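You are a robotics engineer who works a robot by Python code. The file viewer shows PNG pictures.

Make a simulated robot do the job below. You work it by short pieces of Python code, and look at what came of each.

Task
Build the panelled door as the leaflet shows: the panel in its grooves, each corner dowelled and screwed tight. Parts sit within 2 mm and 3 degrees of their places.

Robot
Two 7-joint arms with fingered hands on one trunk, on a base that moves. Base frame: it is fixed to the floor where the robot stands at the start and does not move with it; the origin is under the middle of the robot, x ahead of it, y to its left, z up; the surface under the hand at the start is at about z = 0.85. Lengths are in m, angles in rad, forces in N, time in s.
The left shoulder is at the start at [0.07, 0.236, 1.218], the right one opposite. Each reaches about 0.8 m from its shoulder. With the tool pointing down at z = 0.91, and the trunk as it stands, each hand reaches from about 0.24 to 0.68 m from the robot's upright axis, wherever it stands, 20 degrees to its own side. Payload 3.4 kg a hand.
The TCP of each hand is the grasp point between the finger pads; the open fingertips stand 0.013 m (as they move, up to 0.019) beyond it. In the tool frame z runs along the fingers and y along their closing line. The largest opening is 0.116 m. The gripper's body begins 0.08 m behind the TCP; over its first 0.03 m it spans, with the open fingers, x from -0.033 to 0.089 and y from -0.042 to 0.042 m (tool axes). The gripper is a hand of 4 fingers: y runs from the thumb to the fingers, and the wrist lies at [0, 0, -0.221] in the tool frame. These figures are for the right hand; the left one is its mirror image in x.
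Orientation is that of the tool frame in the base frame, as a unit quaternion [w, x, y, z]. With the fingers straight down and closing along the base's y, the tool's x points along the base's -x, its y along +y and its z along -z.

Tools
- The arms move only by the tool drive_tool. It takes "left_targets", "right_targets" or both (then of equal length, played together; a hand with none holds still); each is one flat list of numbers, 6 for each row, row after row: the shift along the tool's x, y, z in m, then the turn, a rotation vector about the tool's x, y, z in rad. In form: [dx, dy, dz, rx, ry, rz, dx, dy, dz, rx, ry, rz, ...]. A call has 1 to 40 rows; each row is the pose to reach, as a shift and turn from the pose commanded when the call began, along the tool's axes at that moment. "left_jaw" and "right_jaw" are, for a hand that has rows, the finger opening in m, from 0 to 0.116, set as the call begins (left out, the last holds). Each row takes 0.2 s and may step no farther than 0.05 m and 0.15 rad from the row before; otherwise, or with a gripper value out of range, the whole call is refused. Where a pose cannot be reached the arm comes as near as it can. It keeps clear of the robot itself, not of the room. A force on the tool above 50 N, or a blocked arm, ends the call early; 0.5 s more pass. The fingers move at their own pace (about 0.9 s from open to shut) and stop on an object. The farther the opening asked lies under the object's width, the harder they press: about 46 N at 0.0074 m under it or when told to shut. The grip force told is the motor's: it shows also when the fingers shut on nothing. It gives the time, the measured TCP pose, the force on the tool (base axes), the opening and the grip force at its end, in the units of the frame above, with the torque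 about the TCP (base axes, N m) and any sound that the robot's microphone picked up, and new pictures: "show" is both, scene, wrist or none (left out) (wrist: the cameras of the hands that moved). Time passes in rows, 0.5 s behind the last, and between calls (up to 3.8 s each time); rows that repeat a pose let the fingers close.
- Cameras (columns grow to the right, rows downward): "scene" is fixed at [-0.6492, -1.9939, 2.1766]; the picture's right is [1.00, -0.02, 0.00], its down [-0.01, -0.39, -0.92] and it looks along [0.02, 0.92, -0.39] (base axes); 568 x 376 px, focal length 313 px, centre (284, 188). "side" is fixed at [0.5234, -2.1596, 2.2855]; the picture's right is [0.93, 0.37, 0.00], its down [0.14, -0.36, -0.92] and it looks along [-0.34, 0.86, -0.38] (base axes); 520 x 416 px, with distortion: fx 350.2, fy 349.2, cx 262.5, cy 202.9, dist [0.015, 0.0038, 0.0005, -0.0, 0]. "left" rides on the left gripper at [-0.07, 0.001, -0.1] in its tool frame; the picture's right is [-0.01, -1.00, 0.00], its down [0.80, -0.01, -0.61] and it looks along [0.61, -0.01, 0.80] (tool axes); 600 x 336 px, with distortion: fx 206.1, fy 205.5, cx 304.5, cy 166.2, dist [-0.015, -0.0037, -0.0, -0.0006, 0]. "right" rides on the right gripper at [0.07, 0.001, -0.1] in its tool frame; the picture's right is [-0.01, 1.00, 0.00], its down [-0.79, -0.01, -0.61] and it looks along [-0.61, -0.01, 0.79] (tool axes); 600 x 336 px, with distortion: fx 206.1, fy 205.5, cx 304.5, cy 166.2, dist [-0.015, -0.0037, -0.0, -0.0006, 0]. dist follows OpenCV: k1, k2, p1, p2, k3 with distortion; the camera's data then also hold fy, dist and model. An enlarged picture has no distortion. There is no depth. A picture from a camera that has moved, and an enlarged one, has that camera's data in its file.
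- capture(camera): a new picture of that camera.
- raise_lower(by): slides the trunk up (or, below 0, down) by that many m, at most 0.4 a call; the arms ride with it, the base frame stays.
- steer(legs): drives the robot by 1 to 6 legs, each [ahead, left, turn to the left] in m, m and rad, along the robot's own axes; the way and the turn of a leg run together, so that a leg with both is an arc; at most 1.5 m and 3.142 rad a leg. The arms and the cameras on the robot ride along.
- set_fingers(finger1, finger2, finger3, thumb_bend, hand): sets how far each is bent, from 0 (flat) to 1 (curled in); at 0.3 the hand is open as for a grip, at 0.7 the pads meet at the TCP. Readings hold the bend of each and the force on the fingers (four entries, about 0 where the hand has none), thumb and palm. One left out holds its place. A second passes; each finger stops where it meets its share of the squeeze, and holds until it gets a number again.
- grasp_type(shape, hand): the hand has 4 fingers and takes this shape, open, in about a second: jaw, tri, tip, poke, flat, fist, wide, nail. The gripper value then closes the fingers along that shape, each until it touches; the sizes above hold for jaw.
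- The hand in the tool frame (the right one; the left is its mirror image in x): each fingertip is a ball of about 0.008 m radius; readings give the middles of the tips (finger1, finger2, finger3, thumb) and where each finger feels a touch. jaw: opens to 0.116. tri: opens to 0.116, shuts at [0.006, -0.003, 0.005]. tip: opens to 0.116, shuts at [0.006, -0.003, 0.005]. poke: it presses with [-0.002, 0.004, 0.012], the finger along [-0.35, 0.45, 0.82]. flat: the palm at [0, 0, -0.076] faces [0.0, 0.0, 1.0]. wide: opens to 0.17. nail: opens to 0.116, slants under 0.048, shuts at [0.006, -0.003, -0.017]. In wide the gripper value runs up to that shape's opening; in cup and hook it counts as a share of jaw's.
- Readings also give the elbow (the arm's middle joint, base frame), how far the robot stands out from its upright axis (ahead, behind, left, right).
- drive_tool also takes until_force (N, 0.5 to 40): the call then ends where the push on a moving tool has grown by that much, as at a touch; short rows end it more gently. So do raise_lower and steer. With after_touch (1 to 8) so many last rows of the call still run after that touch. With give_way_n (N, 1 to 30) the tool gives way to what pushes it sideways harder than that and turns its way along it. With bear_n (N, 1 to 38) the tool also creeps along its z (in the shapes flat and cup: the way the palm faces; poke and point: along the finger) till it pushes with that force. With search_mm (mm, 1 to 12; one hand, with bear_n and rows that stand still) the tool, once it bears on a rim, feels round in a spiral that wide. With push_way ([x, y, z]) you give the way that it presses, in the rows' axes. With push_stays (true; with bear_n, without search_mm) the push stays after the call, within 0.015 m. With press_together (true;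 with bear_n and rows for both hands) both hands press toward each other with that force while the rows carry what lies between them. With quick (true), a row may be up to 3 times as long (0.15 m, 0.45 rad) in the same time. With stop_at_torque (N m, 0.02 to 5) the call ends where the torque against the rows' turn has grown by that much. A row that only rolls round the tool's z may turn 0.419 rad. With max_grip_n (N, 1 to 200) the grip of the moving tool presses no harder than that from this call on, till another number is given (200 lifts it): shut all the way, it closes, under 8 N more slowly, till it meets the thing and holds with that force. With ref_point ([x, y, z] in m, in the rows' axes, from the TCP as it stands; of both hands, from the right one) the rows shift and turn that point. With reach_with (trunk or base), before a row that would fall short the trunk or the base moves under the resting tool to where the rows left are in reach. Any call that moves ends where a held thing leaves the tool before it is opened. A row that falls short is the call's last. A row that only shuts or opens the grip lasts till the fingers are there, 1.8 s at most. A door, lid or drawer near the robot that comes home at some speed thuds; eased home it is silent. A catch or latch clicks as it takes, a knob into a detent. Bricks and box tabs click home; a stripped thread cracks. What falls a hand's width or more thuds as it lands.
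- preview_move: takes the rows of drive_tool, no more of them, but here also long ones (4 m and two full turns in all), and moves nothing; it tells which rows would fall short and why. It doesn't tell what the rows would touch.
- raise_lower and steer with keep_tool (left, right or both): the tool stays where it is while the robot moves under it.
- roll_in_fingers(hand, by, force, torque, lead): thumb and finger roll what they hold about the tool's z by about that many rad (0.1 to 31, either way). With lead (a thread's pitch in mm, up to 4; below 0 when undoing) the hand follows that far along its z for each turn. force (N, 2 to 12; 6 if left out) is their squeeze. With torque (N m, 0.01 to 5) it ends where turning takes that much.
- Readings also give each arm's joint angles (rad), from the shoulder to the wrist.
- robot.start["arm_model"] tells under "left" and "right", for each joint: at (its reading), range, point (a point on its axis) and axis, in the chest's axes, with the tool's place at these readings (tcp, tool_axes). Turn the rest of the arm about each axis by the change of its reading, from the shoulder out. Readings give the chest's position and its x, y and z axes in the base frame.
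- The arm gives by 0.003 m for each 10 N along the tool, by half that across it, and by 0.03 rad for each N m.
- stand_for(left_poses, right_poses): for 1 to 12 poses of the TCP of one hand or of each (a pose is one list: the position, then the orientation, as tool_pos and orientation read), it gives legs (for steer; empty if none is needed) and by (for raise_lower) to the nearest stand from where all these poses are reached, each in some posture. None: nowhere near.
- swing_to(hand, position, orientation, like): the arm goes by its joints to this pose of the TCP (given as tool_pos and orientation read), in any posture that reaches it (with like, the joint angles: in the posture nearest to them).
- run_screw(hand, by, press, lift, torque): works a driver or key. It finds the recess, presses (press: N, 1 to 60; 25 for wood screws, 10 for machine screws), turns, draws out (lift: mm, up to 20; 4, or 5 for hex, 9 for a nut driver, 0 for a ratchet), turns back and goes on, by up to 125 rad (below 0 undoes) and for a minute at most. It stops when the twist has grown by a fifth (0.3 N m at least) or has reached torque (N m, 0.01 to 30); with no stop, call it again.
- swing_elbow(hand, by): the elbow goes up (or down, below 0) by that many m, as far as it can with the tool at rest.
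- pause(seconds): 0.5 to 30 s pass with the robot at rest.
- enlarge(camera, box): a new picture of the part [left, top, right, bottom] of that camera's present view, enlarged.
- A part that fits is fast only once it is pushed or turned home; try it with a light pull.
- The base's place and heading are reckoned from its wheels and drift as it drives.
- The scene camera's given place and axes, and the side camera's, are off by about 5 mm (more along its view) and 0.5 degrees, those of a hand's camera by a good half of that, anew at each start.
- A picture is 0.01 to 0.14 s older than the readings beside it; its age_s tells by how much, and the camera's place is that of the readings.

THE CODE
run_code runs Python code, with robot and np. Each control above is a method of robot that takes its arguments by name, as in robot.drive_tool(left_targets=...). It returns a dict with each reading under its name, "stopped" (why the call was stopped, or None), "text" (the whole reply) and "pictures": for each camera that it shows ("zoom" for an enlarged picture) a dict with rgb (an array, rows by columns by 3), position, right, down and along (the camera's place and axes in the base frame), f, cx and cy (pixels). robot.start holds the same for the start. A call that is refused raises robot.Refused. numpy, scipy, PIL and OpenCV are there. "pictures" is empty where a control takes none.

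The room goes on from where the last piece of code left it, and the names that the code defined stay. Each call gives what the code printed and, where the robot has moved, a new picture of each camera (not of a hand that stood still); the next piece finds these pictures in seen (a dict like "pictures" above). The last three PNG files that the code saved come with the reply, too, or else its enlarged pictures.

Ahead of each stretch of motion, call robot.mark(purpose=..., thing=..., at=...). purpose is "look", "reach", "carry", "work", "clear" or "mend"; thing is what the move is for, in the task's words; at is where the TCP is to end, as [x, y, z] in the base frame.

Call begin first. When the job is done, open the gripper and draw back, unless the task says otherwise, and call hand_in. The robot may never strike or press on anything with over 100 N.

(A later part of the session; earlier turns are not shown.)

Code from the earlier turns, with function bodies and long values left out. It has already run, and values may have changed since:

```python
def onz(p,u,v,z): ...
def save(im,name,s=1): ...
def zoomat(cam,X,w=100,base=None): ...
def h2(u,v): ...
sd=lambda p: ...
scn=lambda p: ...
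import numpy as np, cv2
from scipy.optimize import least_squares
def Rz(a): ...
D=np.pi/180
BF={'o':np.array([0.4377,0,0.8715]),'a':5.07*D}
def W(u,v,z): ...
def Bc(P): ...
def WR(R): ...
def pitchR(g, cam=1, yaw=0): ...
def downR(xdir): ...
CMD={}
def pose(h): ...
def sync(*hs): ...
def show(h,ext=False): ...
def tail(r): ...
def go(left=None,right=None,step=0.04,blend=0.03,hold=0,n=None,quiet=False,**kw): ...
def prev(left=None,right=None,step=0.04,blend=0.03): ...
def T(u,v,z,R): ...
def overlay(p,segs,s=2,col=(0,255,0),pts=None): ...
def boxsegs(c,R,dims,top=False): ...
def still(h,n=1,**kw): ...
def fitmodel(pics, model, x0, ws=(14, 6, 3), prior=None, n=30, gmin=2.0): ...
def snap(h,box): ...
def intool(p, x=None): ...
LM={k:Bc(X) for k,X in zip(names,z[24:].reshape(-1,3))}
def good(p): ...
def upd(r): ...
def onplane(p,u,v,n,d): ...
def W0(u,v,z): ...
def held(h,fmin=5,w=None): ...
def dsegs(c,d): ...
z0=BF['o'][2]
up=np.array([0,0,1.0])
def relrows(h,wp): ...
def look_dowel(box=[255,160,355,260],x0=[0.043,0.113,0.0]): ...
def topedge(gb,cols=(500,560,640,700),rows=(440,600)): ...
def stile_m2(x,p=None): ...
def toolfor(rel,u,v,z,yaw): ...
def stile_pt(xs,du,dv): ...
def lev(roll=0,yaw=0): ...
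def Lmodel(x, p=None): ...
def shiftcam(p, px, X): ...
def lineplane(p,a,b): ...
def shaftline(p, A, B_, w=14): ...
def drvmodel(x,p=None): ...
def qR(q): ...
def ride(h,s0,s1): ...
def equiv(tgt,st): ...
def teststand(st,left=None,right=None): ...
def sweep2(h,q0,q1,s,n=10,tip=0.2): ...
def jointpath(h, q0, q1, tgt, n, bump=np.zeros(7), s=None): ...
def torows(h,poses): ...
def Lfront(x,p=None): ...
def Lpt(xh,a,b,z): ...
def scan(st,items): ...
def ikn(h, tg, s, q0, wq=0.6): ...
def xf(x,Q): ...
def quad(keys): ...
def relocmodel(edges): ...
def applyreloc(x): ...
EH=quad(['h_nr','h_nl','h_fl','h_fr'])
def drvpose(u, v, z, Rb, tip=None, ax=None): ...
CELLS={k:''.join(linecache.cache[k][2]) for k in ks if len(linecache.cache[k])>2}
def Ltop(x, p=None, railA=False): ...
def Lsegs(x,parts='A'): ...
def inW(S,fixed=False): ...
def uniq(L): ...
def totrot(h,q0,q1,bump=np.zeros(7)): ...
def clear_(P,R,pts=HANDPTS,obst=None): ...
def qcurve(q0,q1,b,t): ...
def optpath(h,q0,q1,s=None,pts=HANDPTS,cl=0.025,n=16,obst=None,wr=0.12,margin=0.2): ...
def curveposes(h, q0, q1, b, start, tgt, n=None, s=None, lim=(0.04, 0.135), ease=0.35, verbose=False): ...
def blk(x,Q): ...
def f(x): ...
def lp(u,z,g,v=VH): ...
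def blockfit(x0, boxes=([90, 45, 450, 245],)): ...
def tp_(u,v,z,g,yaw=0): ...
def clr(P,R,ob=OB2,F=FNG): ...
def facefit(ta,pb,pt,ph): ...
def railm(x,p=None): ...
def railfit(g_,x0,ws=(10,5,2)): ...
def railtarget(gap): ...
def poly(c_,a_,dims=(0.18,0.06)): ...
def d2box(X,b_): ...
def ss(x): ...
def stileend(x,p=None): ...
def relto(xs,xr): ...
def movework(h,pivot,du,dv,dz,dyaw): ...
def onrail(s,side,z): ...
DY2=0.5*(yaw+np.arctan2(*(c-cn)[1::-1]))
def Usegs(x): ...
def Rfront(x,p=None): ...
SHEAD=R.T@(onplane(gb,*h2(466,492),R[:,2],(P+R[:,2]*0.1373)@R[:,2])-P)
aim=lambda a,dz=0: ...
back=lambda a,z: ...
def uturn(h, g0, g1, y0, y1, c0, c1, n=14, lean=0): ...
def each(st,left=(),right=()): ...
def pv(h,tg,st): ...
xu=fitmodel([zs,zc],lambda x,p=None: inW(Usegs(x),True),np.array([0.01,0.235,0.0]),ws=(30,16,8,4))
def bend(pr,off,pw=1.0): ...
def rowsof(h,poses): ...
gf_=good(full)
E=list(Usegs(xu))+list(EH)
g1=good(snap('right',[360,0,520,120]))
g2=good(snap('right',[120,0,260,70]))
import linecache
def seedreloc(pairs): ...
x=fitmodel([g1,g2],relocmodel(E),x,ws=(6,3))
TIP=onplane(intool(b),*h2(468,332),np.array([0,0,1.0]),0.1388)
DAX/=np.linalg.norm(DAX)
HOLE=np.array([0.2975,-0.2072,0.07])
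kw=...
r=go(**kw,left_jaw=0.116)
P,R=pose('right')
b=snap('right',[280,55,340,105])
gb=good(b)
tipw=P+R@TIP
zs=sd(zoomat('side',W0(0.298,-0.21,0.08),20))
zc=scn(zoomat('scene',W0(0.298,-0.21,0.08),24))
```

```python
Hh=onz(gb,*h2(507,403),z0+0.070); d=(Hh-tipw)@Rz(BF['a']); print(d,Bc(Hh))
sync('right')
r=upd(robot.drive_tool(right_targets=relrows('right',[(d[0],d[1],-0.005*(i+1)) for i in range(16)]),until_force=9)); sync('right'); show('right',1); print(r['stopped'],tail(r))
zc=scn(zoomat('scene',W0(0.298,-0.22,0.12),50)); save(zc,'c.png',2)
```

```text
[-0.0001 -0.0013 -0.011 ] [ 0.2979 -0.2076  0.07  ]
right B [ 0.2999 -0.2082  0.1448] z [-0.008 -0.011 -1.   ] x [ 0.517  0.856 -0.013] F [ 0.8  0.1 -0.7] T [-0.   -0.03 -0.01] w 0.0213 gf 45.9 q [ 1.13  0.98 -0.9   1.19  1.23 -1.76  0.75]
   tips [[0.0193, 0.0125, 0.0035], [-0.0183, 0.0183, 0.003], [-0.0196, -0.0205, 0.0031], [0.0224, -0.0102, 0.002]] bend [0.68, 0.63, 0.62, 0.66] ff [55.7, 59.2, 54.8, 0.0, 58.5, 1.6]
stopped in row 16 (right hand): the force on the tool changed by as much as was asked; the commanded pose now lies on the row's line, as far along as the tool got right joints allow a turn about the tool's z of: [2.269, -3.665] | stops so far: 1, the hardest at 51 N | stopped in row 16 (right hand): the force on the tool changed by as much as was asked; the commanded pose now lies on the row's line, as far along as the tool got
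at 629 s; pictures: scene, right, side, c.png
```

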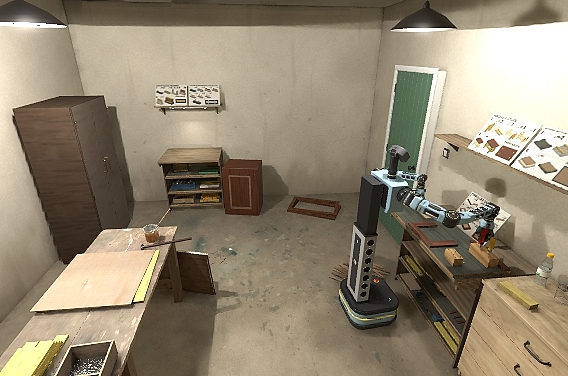

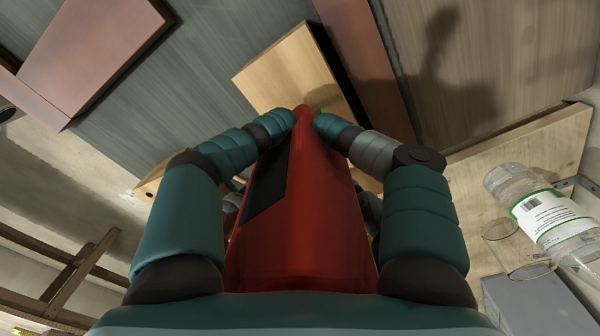

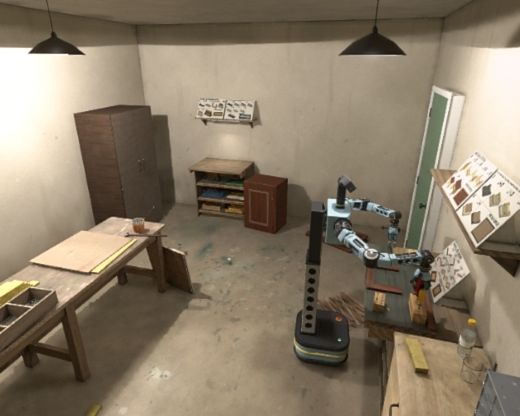

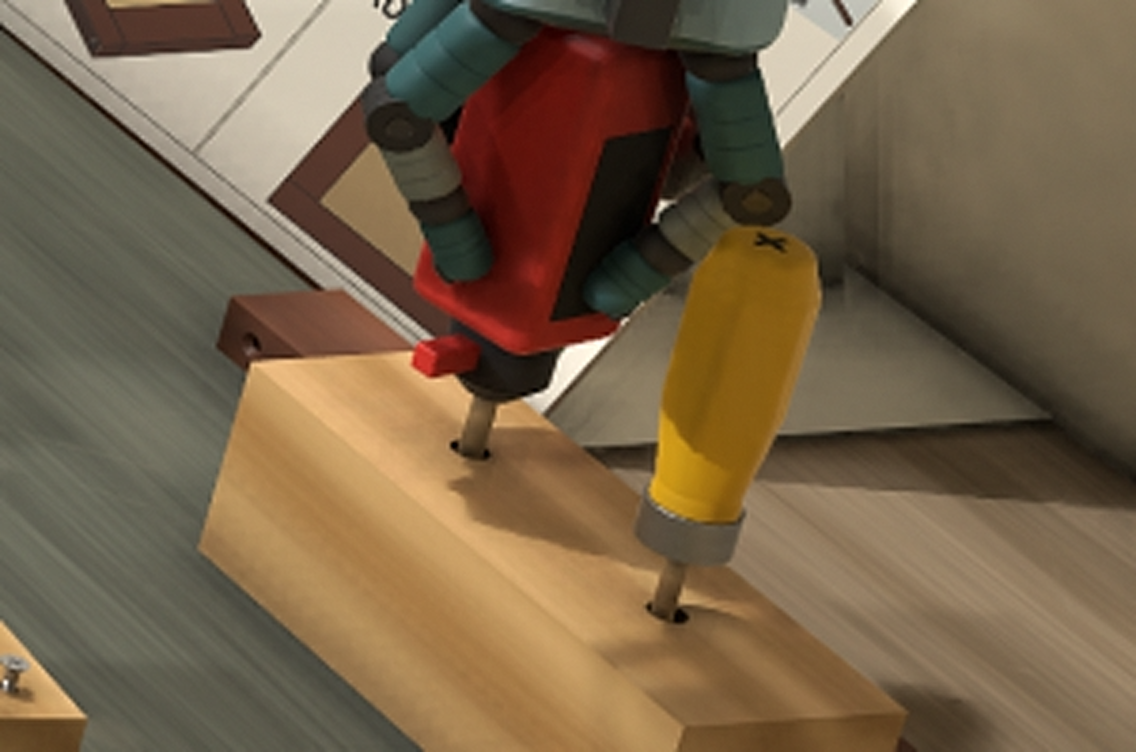

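```python
sync('right'); P,R=CMD['right']
zs=sd(zoomat('side',W0(0.11,0.08,0.02),70)); zc=scn(zoomat('scene',W0(0.11,0.08,0.02),80))
xu=fitmodel([zs,zc],lambda x,p=None: inW(Usegs(x),True),xu,ws=(12,6,4))
Upt=lambda x,a,b: (np.array([x[0],x[1]])+Rz(x[2])[:2,:2]@np.array([a,b]))
g=Upt(xu,0.02,-0.1555); print(g)
wp=[(P+0.10*up,R),T(0.24,-0.14,0.25,downR(65*D)),T(g[0]+0.02,g[1]-0.02,0.09,downR(90*D+xu[2])),T(g[0],g[1],0.05,downR(90*D+xu[2]))]
r=prev(right=wp,step=0.035,blend=0.012)
assert r['text'].startswith('every row is in reach')
robot.mark(purpose='clear',thing='driver',at=list(P+0.10*up))
r=still('right',2,right_jaw=0.052)
robot.mark(purpose='reach',thing='first stile, to turn the frame round',at=list(W(g[0],g[1],0.0155)))
r=go(right=wp,step=0.035,blend=0.012)
gf_=good(snap('right',[0,0,600,336])); save(overlay(gf_,inW(Usegs(xu)),2),'a.png')
zc=scn(zoomat('scene',W0(0.298,-0.22,0.12),50)); save(zc,'c.png',2)
```

```text
fit [ 0.008   0.238  -0.0049] n 421 inl 241 med 0.68
[0.0272 0.0824]
every row is in reach | right fingertips at the last pose, as now bent (base frame): [[0.469, 0.102, 0.918], [0.477, 0.065, 0.918], [0.439, 0.061, 0.918], [0.445, 0.103, 0.919]]
right B [ 0.2975 -0.2079  0.1452] z [-0.008 -0.011 -1.   ] x [ 0.52   0.854 -0.013] F [-1.1  0.5  2.1] T [-0.02  0.01  0.01] w 0.0547 gf 0.0 q [ 1.13  0.99 -0.9   1.19  1.23 -1.76  0.75]
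   tips [[0.0194, 0.0339, 0.005], [-0.0193, 0.0368, 0.0044], [-0.0188, -0.0392, 0.0048], [0.0175, -0.0346, 0.0038]] bend [0.52, 0.5, 0.49, 0.51] ff [0.0, 0.1, 0.6, 0.0, 0.1, 1.7]
stopped: None | right joints allow a turn about the tool's z of: [2.269, -3.665] | stops so far: 1, the hardest at 51 N
right B [0.0262 0.0815 0.0482] z [ 0.006  0.003 -1.   ] x [0.005 1.    0.003] F [-0.1  0.3  0. ] T [-0.02  0.   -0.03] w 0.0523 gf 0.0 q [ 0.93  0.9  -1.4   2.38  1.04 -1.61  1.55]
   err mm [-1.  -0.9 -1.8] rot [ 0.003 -0.006 -0.   ]
stopped: None | right joints allow a turn about the tool's z of: [1.745, -4.712] | stops so far: 1, the hardest at 51 N
at 637 s; pictures: scene, right, side, a.png, c.png
```

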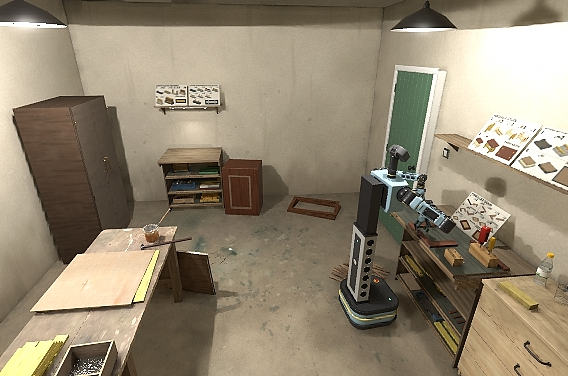

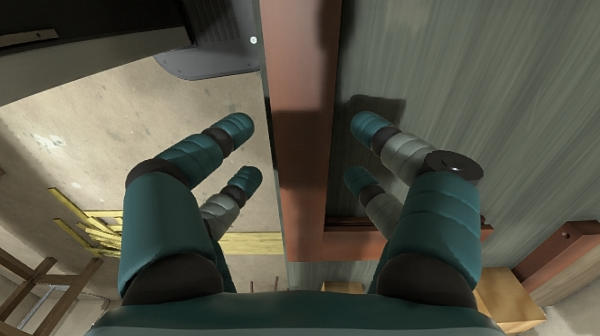

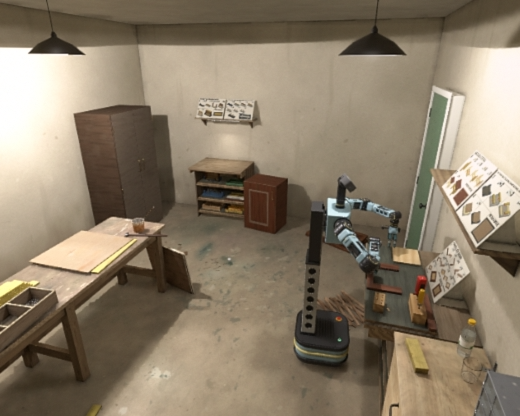

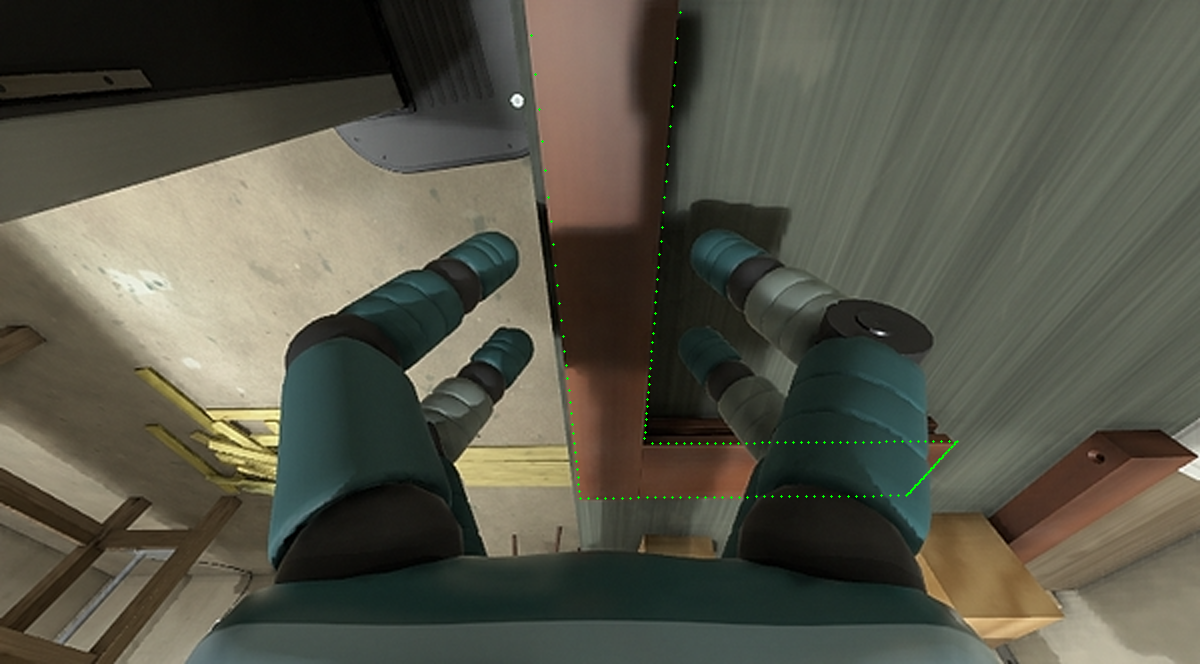

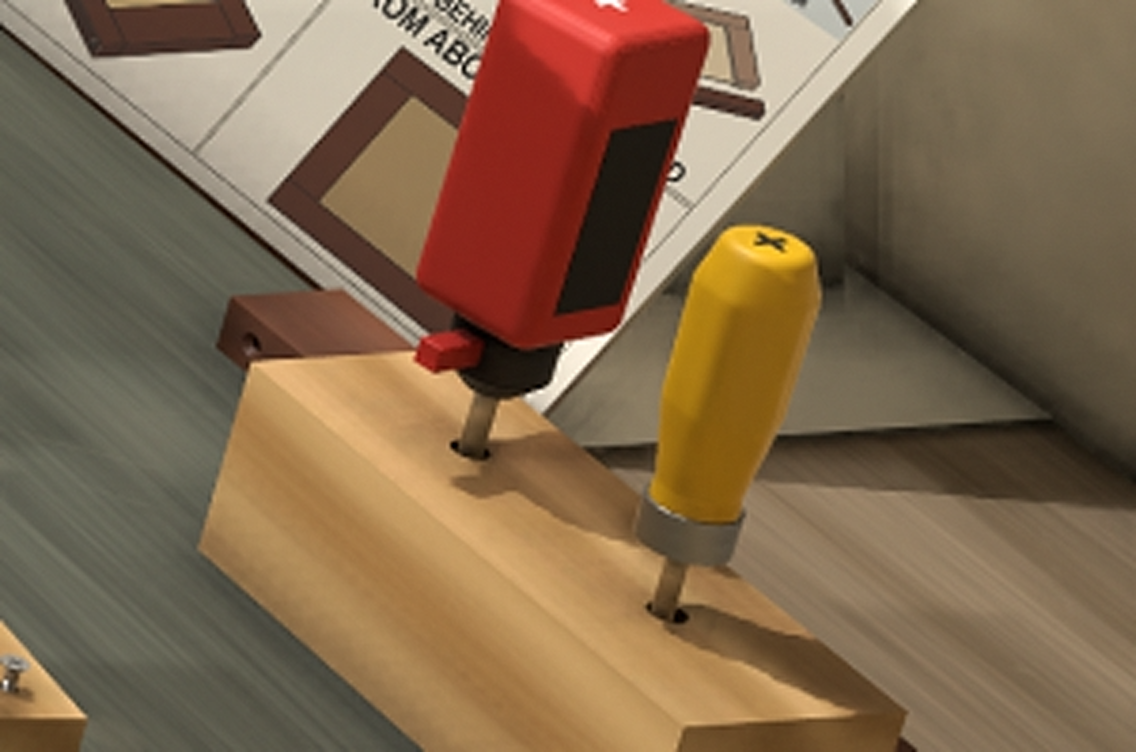

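```python
gl=good(snap('left',[150,90,450,258]))
def panm(x,p=None,z=0.0175): return boxsegs(W(x[0],x[1],z-0.002),WR(Rz(x[2])),(0.19,0.23,0.004),top=True)
xp=fitmodel([gl],panm,np.array([0.292,0.43,0.0]),ws=(12,6,3)); save(overlay(gl,panm(xp),2),'a.png')
OBS={'panel':(0.195,0.39,0.313,0.55),'stileB':(0.343,0.392,-0.39,-0.046),'holder':(0.262,0.334,-0.346,-0.154),'block':(0.044,0.113,-0.316,-0.188),'leaf':(0.42,0.5,-0.1,0.33)}
def outline(c,a,hu=0.11,hv=0.17):
    t=np.linspace(-1,1,41); Q=np.vstack([np.c_[t*hu,0*t+hv],np.c_[t*hu,0*t-hv],np.c_[0*t+hu,t*hv],np.c_[0*t-hu,t*hv]]); return Q@Rz(a)[:2,:2].T+c
def gap(Q,b): return np.hypot(np.maximum(np.maximum(b[0]-Q[:,0],Q[:,0]-b[1]),0),np.maximum(np.maximum(b[2]-Q[:,1],Q[:,1]-b[3]),0)).min()
c0=Upt(xu,0.11,-0.1555); c1=np.array([0.238,0.13]); cm=np.array([0.15,0.075])
sm=lambda t: (lambda s: 3*s*s-2*s**3)(np.clip(t,0,1))
def upath(t):
    a=xu[2]+(np.pi-xu[2])*(0.6*sm(t/0.92)+0.4*min(t/0.92,1)); c=c0+(cm-c0)*sm(t/0.4)+(c1-cm)*sm((t-0.6)/0.4); return c,a
N=34; poses=[]
for t in np.linspace(0,1,N+1)[1:]:
    c,a=upath(t); g_=c+Rz(a)[:2,:2]@np.array([-0.09,0]); poses.append(T(g_[0],g_[1],0.0158,downR(90*D+a)))
    if int(round(t*N))%3==1: print(round(np.degrees(a)),c.round(3),g_.round(3),{k:round(gap(outline(c,a),b),3) for k,b in OBS.items()},outline(c,a)[:,0].min().round(3))
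sync('right'); g=Upt(xu,0.02,-0.1555)
print(robot.preview_move(right_targets=rowsof('right',[T(g[0],g[1],0.0158,downR(90*D+xu[2]))]+poses))['text'][:300])
```

```text
fit [ 0.2869  0.4282 -0.0038] n 98 inl 81 med 0.12
2 [0.118 0.082] [0.028 0.078] {'panel': np.float64(0.057), 'stileB': np.float64(0.108), 'holder': np.float64(0.076), 'block': np.float64(0.097), 'leaf': np.float64(0.185)} 0.001
14 [0.124 0.081] [0.037 0.059] {'panel': np.float64(0.041), 'stileB': np.float64(0.072), 'holder': np.float64(0.091), 'block': np.float64(0.077), 'leaf': np.float64(0.149)} -0.023
30 [0.134 0.078] [0.056 0.034] {'panel': np.float64(0.059), 'stileB': np.float64(0.042), 'holder': np.float64(0.095), 'block': np.float64(0.065), 'leaf': np.float64(0.106)} -0.045
49 [0.144 0.076] [0.085 0.008] {'panel': np.float64(0.102), 'stileB': np.float64(0.06), 'holder': np.float64(0.07), 'block': np.float64(0.11), 'leaf': np.float64(0.075)} -0.056
70 [0.15  0.075] [ 0.119 -0.01 ] {'panel': np.float64(0.129), 'stileB': np.float64(0.053), 'holder': np.float64(0.068), 'block': np.float64(0.15), 'leaf': np.float64(0.073)} -0.047
93 [0.15  0.075] [ 0.154 -0.015] {'panel': np.float64(0.121), 'stileB': np.float64(0.026), 'holder': np.float64(0.124), 'block': np.float64(0.148), 'leaf': np.float64(0.095)} -0.025
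115 [0.15  0.075] [ 0.188 -0.007] {'panel': np.float64(0.067), 'stileB': np.float64(0.081), 'holder': np.float64(0.145), 'block': np.float64(0.092), 'leaf': np.float64(0.07)} -0.05
136 [0.153 0.077] [0.218 0.014] {'panel': np.float64(0.037), 'stileB': np.float64(0.112), 'holder': np.float64(0.129), 'block': np.float64(0.067), 'leaf': np.float64(0.069)} -0.044
154 [0.173 0.09 ] [0.254 0.05 ] {'panel': np.float64(0.041), 'stileB': np.float64(0.102), 'holder': np.float64(0.077), 'block': np.float64(0.106), 'leaf': np.float64(0.074)} 0.0
169 [0.202 0.107] [0.29 0.09] {'panel': np.float64(0.031), 'stileB': np.float64(0.058), 'holder': np.float64(0.074), 'block': np.float64(0.137), 'leaf': np.float64(0.078)} 0.062
179 [0.227 0.123] [0.317 0.122] {'panel': np.float64(0.019), 'stileB': np.float64(0.008), 'holder': np.float64(0.106), 'block': np.float64(0.142), 'leaf': np.float64(0.081)} 0.115
180 [0.238 0.13 ] [0.328 0.13 ] {'panel': np.float64(0.013), 'stileB': np.float64(0.006), 'holder': np.float64(0.114), 'block': np.float64(0.149), 'leaf': np.float64(0.072)} 0.128
right hand would fall short: row 33, 34, 35 (row 33: the arm would meet the robot's body; short by 0.001 m and 0.314 rad; another posture of the arm reaches the last pose; with reach_with the robot looks for a place from which the rows are in reach)
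right fingertips at the last pose, as now bent (ba
at 637 s; pictures: scene, side, a.png
```

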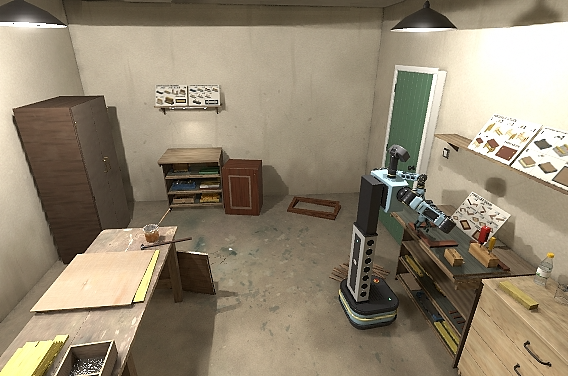

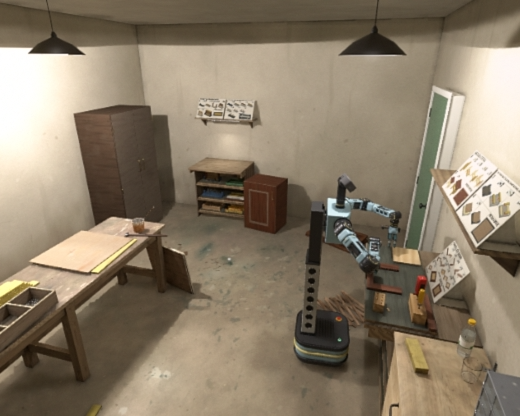

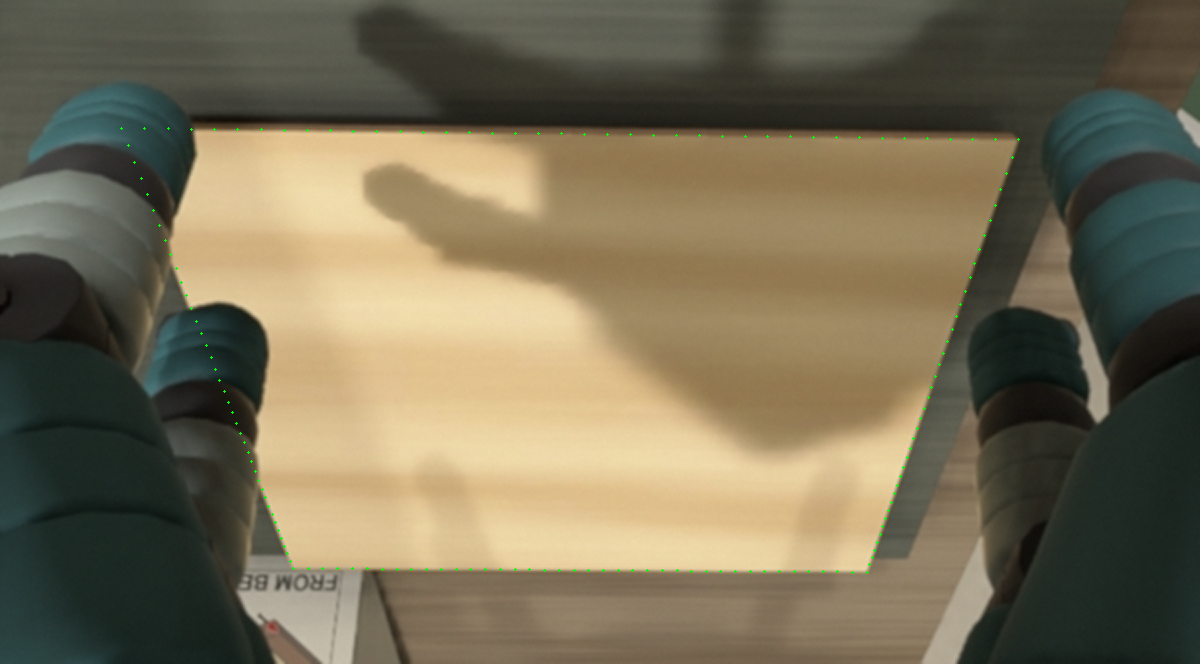

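```python
r=go(right=[T(g[0]-0.001,g[1],0.0165,downR(90*D+xu[2]))],step=0.017)
r=still('right',3,right_jaw=0.0,max_grip_n=18)
assert held('right',3,0.04)
sync('right'); n1=27
rows=torows('right',poses[:n1]); r=robot.preview_move(right_targets=rows); print(r['text'][:100]); assert r['text'].startswith('every row is in reach')
robot.mark(purpose='carry',thing='frame, turned with its open end to the front',at=list(poses[-1][0]))
r=upd(robot.drive_tool(right_targets=rows)); sync('right'); show('right',1); print(tail(r))
c,a=upath(n1/N); x0=np.r_[c+Rz(a)[:2,:2]@np.array([-0.11,0.1555]),a]
zs=sd(zoomat('side',W0(0.2,0.1,0.02),90)); zc=scn(zoomat('scene',W0(0.2,0.1,0.02),100))
save(overlay(zs,inW(Usegs(x0),True),2),'a.png'); save(overlay(zc,inW(Usegs(x0),True),2),'b.png')
gf_=good(snap('right',[0,0,600,336])); save(overlay(gf_,inW(Usegs(x0)),2),'c.png')
```

```text
right B [0.0255 0.0808 0.0164] z [-0.001  0.001 -1.   ] x [0.005 1.    0.001] F [-0.5 -0.3 -0.2] T [-0.01  0.   -0.01] w 0.0523 gf 0.0 q [ 0.87  0.9  -1.45  2.33  0.96 -1.55  1.52]
   err mm [-0.7 -1.6 -0.1] rot [ 0.001  0.001 -0.   ]
stopped: None | right joints allow a turn about the tool's z of: [1.92, -4.712] | stops so far: 1, the hardest at 51 N
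right B [0.0261 0.0812 0.0159] z [ 0.     0.003 -1.   ] x [0.005 1.    0.003] F [ 0.3 -0.3 -0.3] T [ 0.04 -0.04  0.04] w 0.0357 gf 17.8 q [ 0.87  0.89 -1.45  2.33  0.96 -1.55  1.52]
   tips [[0.0186, 0.0242, 0.0036], [-0.0198, 0.0245, 0.0056], [-0.0191, -0.0251, 0.0054], [0.0184, -0.0257, 0.0041]] bend [0.58, 0.58, 0.59, 0.57] ff [16.4, 16.0, 15.6, 0.0, 16.6, 0.1]
stopped: None | right joints allow a turn about the tool's z of: [1.92, -4.712] | stops so far: 1, the hardest at 51 N
held True [16.4 16.  15.6 16.6] 0.0357
right max step 0.018 0.131
every row is in reach
right fingertips at the last pose, as now bent (base frame): [[0.681, 0.089, 0
right B [0.2793 0.0804 0.0177] z [ 0.001 -0.004 -1.   ] x [-0.268 -0.963  0.004] F [-0.2  0.6  0.3] T [ 0.01  0.03 -0.05] w 0.0357 gf 18.1 q [ 1.27  0.53 -1.55  1.28  1.35 -1.37 -1.99]
   tips [[0.0186, 0.0242, 0.0036], [-0.019, 0.025, 0.0037], [-0.0191, -0.0251, 0.0054], [0.018, -0.0246, 0.0039]] bend [0.58, 0.59, 0.59, 0.57] ff [16.8, 16.3, 16.7, 0.0, 15.9, 0.0]
right joints allow a turn about the tool's z of: [5.061, -0.873] | stops so far: 1, the hardest at 51 N
at 646 s; pictures: scene, right, side, a.png, b.png, c.png
```

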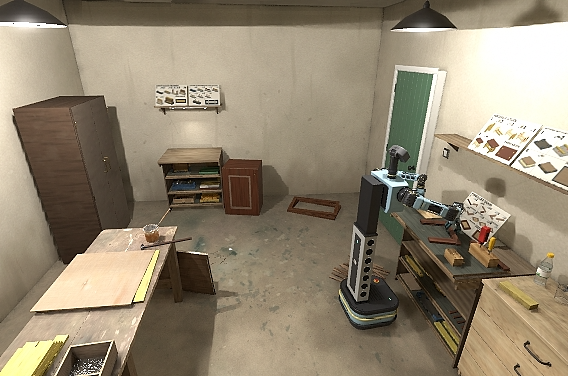

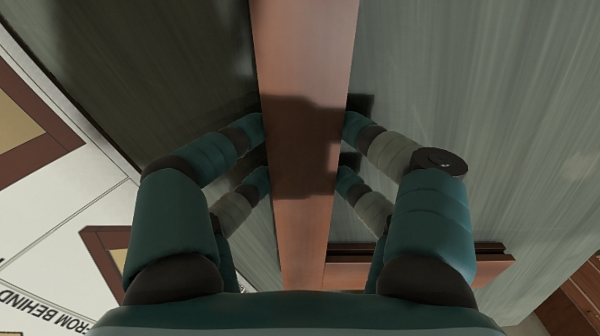

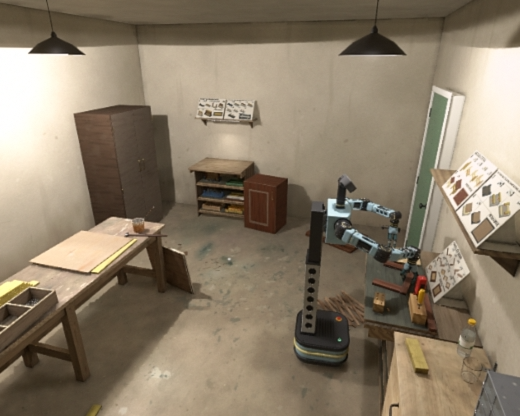

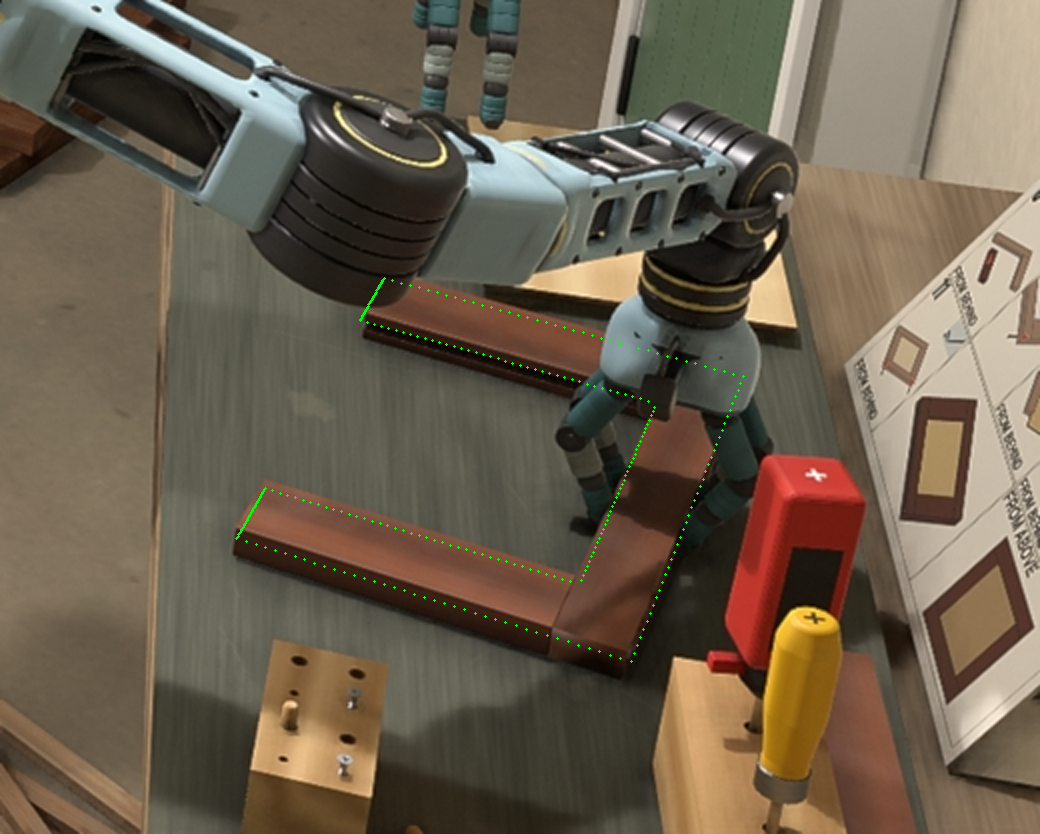

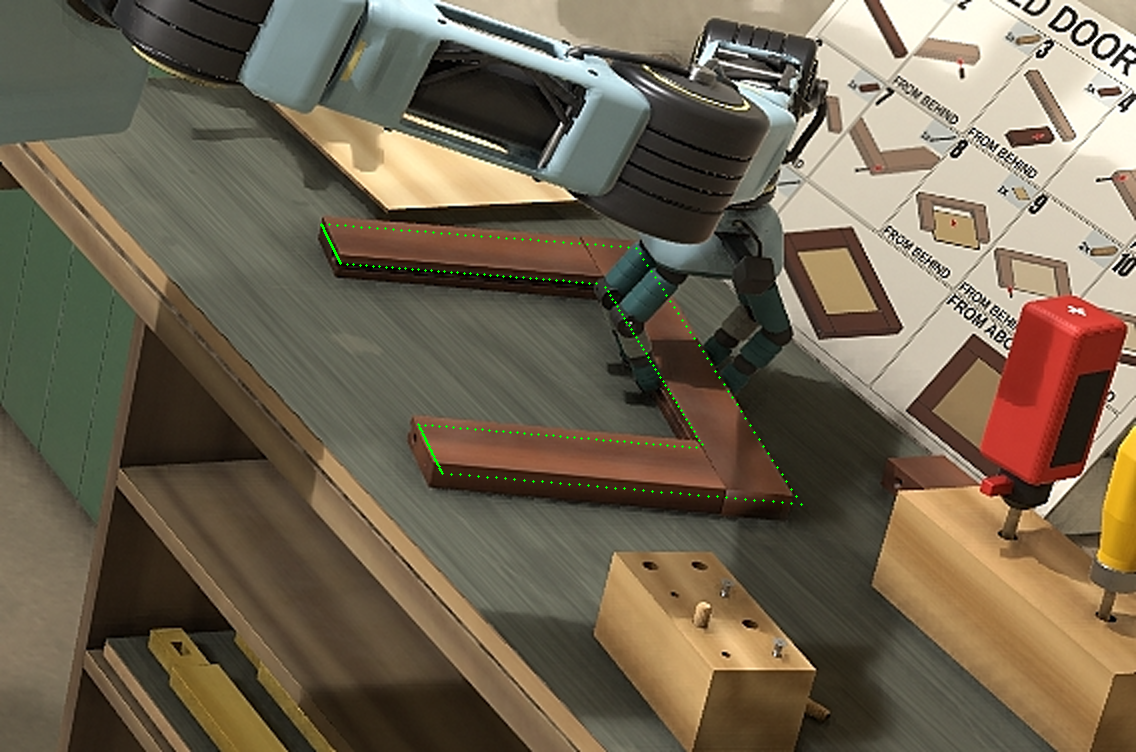

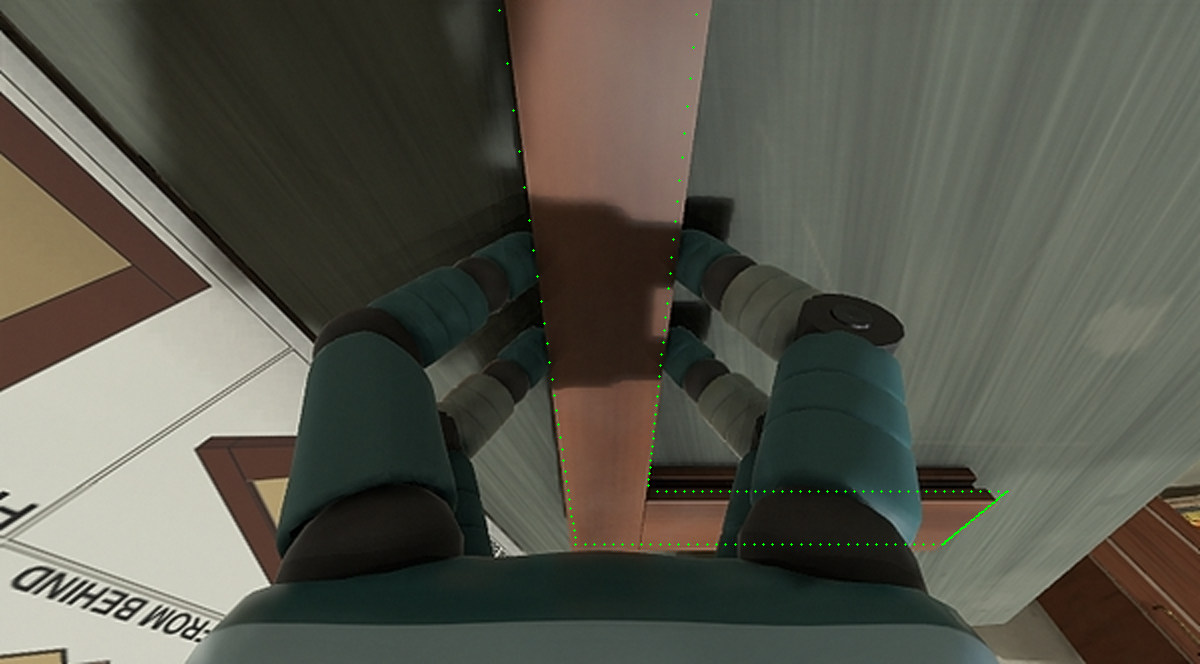

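```python
xu=fitmodel([zs,zc],lambda x,p=None: inW(Usegs(x),True),x0+[0.002,0.008,0],ws=(10,6,3))
xr_=fitmodel([gf_],lambda x,p=None: inW(Usegs(x)),xu,ws=(8,4,2))
cu=Upt(xu,0.11,-0.1555); print('centre',cu,np.degrees(xu[2]),'by hand cam',Upt(xr_,0.11,-0.1555),np.degrees(xr_[2]))
save(overlay(gf_,inW(Usegs(xr_)),2),'c.png'); save(overlay(zs,inW(Usegs(xu),True),2),'a.png')
print('grip along stile',(Rz(-xu[2])[:2,:2]@(Bc(pose('right')[0])[:2]-cu)).round(4))
```

```text
fit [ 0.2556 -0.0695  2.8515] n 415 inl 260 med 0.61
fit [ 0.2558 -0.0692  2.8611] n 79 inl 77 med 0.41
centre [0.1947 0.111 ] 163.3777903768834 by hand cam [0.1932 0.1107] 163.92743934477463
grip along stile [-0.0898  0.0051]
at 646 s; pictures: c.png, a.png
```

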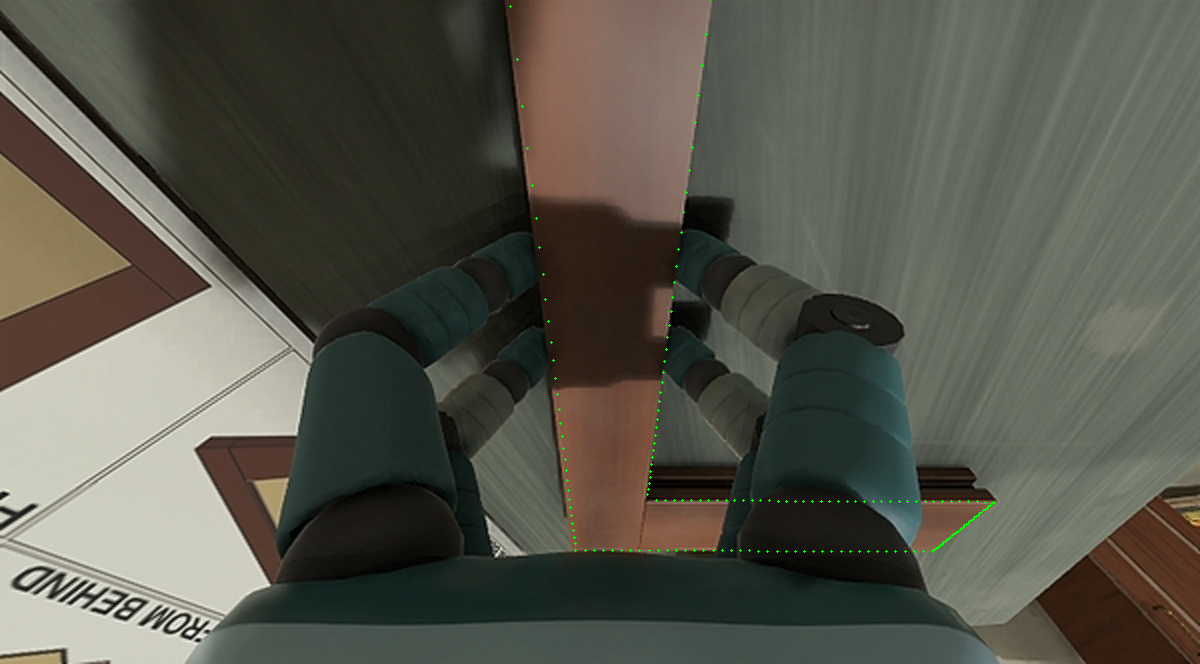

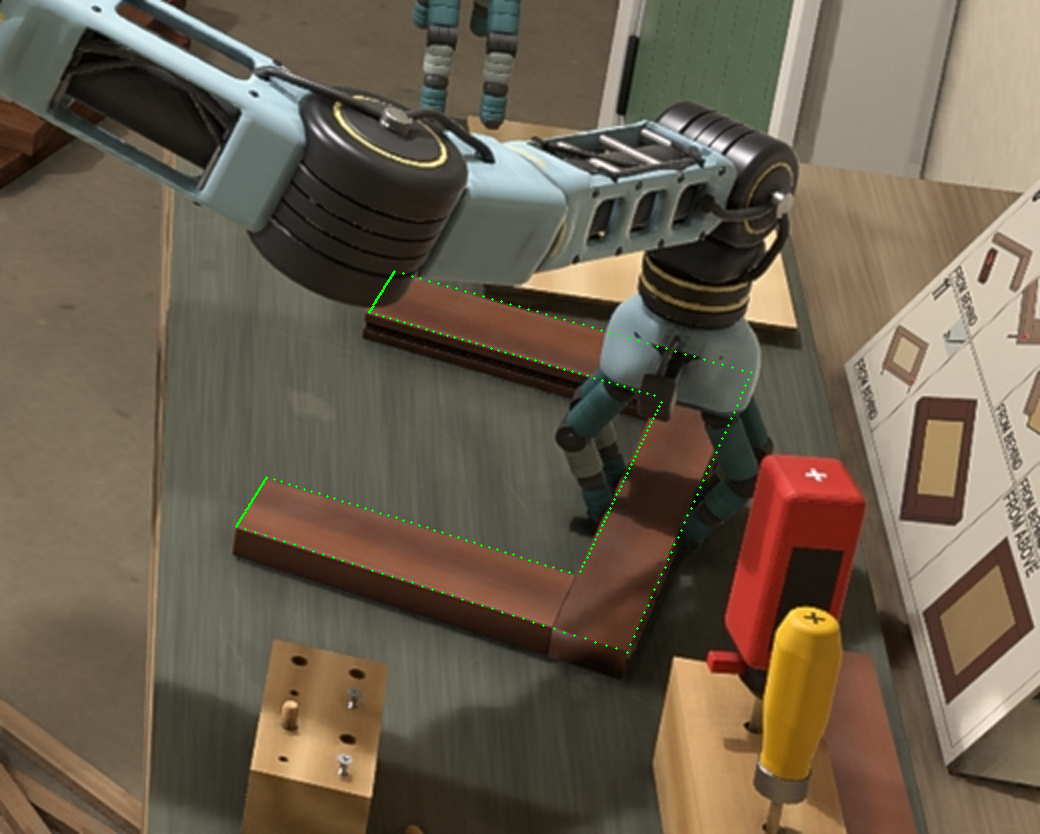

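```python
sync(); cu=np.array([0.194,0.1108]); dy=16.4*D
wr=[movework('right',cu,0.018,0.016,-0.001,dy*0.85),movework('right',cu,0.043,0.0195,-0.001,dy)]
wl=[T(0.25,0.430,0.075,pitchR(0,1)),T(0.264,0.428,0.040,pitchR(0,1))]
kw=dict(right=wr,left=wl,step=0.018,blend=0.01)
r=prev(right=wr,left=wl,step=0.018,blend=0.01); assert r['text'].startswith('every row is in reach')
r=go(**kw)
zs=sd(zoomat('side',W0(0.22,0.15,0.02),90)); zc=scn(zoomat('scene',W0(0.22,0.15,0.02),100))
x0=np.r_[np.array([0.237,0.130])+np.array([0.11,-0.1555]),np.pi]
xu=fitmodel([zs,zc],lambda x,p=None: inW(Usegs(x),True),x0,ws=(10,6,3))
save(overlay(zs,inW(Usegs(xu),True),2),'a.png'); save(overlay(zc,inW(Usegs(xu),True),2),'b.png'); show('left',1)
```

```text
every row is in reach | left fingertips at the last pose, as now bent (base frame): [[0.648, 0.381, 0.906], [0.686, 0.384, 0.906], [0.673, 0.516, 0.906], [0.635, 0.512, 0.906]] | right fingertips at the last pose, as now bent (base frame): [[0.73, 0.132, 0.884], [0.725, 0.169, 0.884], [0.775, 0.175, 0.883], [0.778, 0.138, 0.884]]
left B [0.2652 0.4269 0.0384] z [ 0.002  0.004 -1.   ] x [1.    0.005 0.002] F [ 0.7  0.5 -0.6] T [-0.03  0.01 -0.01] w 0.115 gf 0.1 q [ 1.19  0.5  -1.32  1.18  1.24 -1.5  -1.03]
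   err mm [ 1.2 -1.1 -1.6] rot [ 0.004 -0.002  0.005]
right B [0.3278 0.1233 0.0157] z [ 0.003 -0.006 -1.   ] x [ 0.016 -1.     0.006] F [-1.3 -1.   0.5] T [0.   0.   0.04] w 0.0354 gf 17.6 q [ 1.29  0.21 -1.53  0.79  1.38 -1.37 -2.46]
   err mm [ 0.4 -1.9 -1. ] rot [-0.002 -0.001  0.001]
stopped: None | left joints allow a turn about the tool's z of: [1.92, -4.189] | right joints allow a turn about the tool's z of: [5.585, -0.524] | stops so far: 1, the hardest at 51 N
fit [ 0.3499 -0.0265  3.1533] n 381 inl 244 med 0.6
left B [0.2652 0.4269 0.0384] z [ 0.002  0.004 -1.   ] x [1.    0.005 0.002] F [ 0.7  0.5 -0.6] T [-0.03  0.01 -0.01] w 0.115 gf 0.1 q [ 1.19  0.5  -1.32  1.18  1.24 -1.5  -1.03]
   tips [[-0.0188, 0.0655, 0.0049], [0.0189, 0.0669, 0.005], [0.0193, -0.0659, 0.005], [-0.019, -0.0661, 0.0053]] bend [0.3, 0.3, 0.3, 0.31] ff [0.0, 0.0, 0.0, 0.0, 0.0, 0.1]
at 649 s; pictures: scene, right, left, side, a.png, b.png
```

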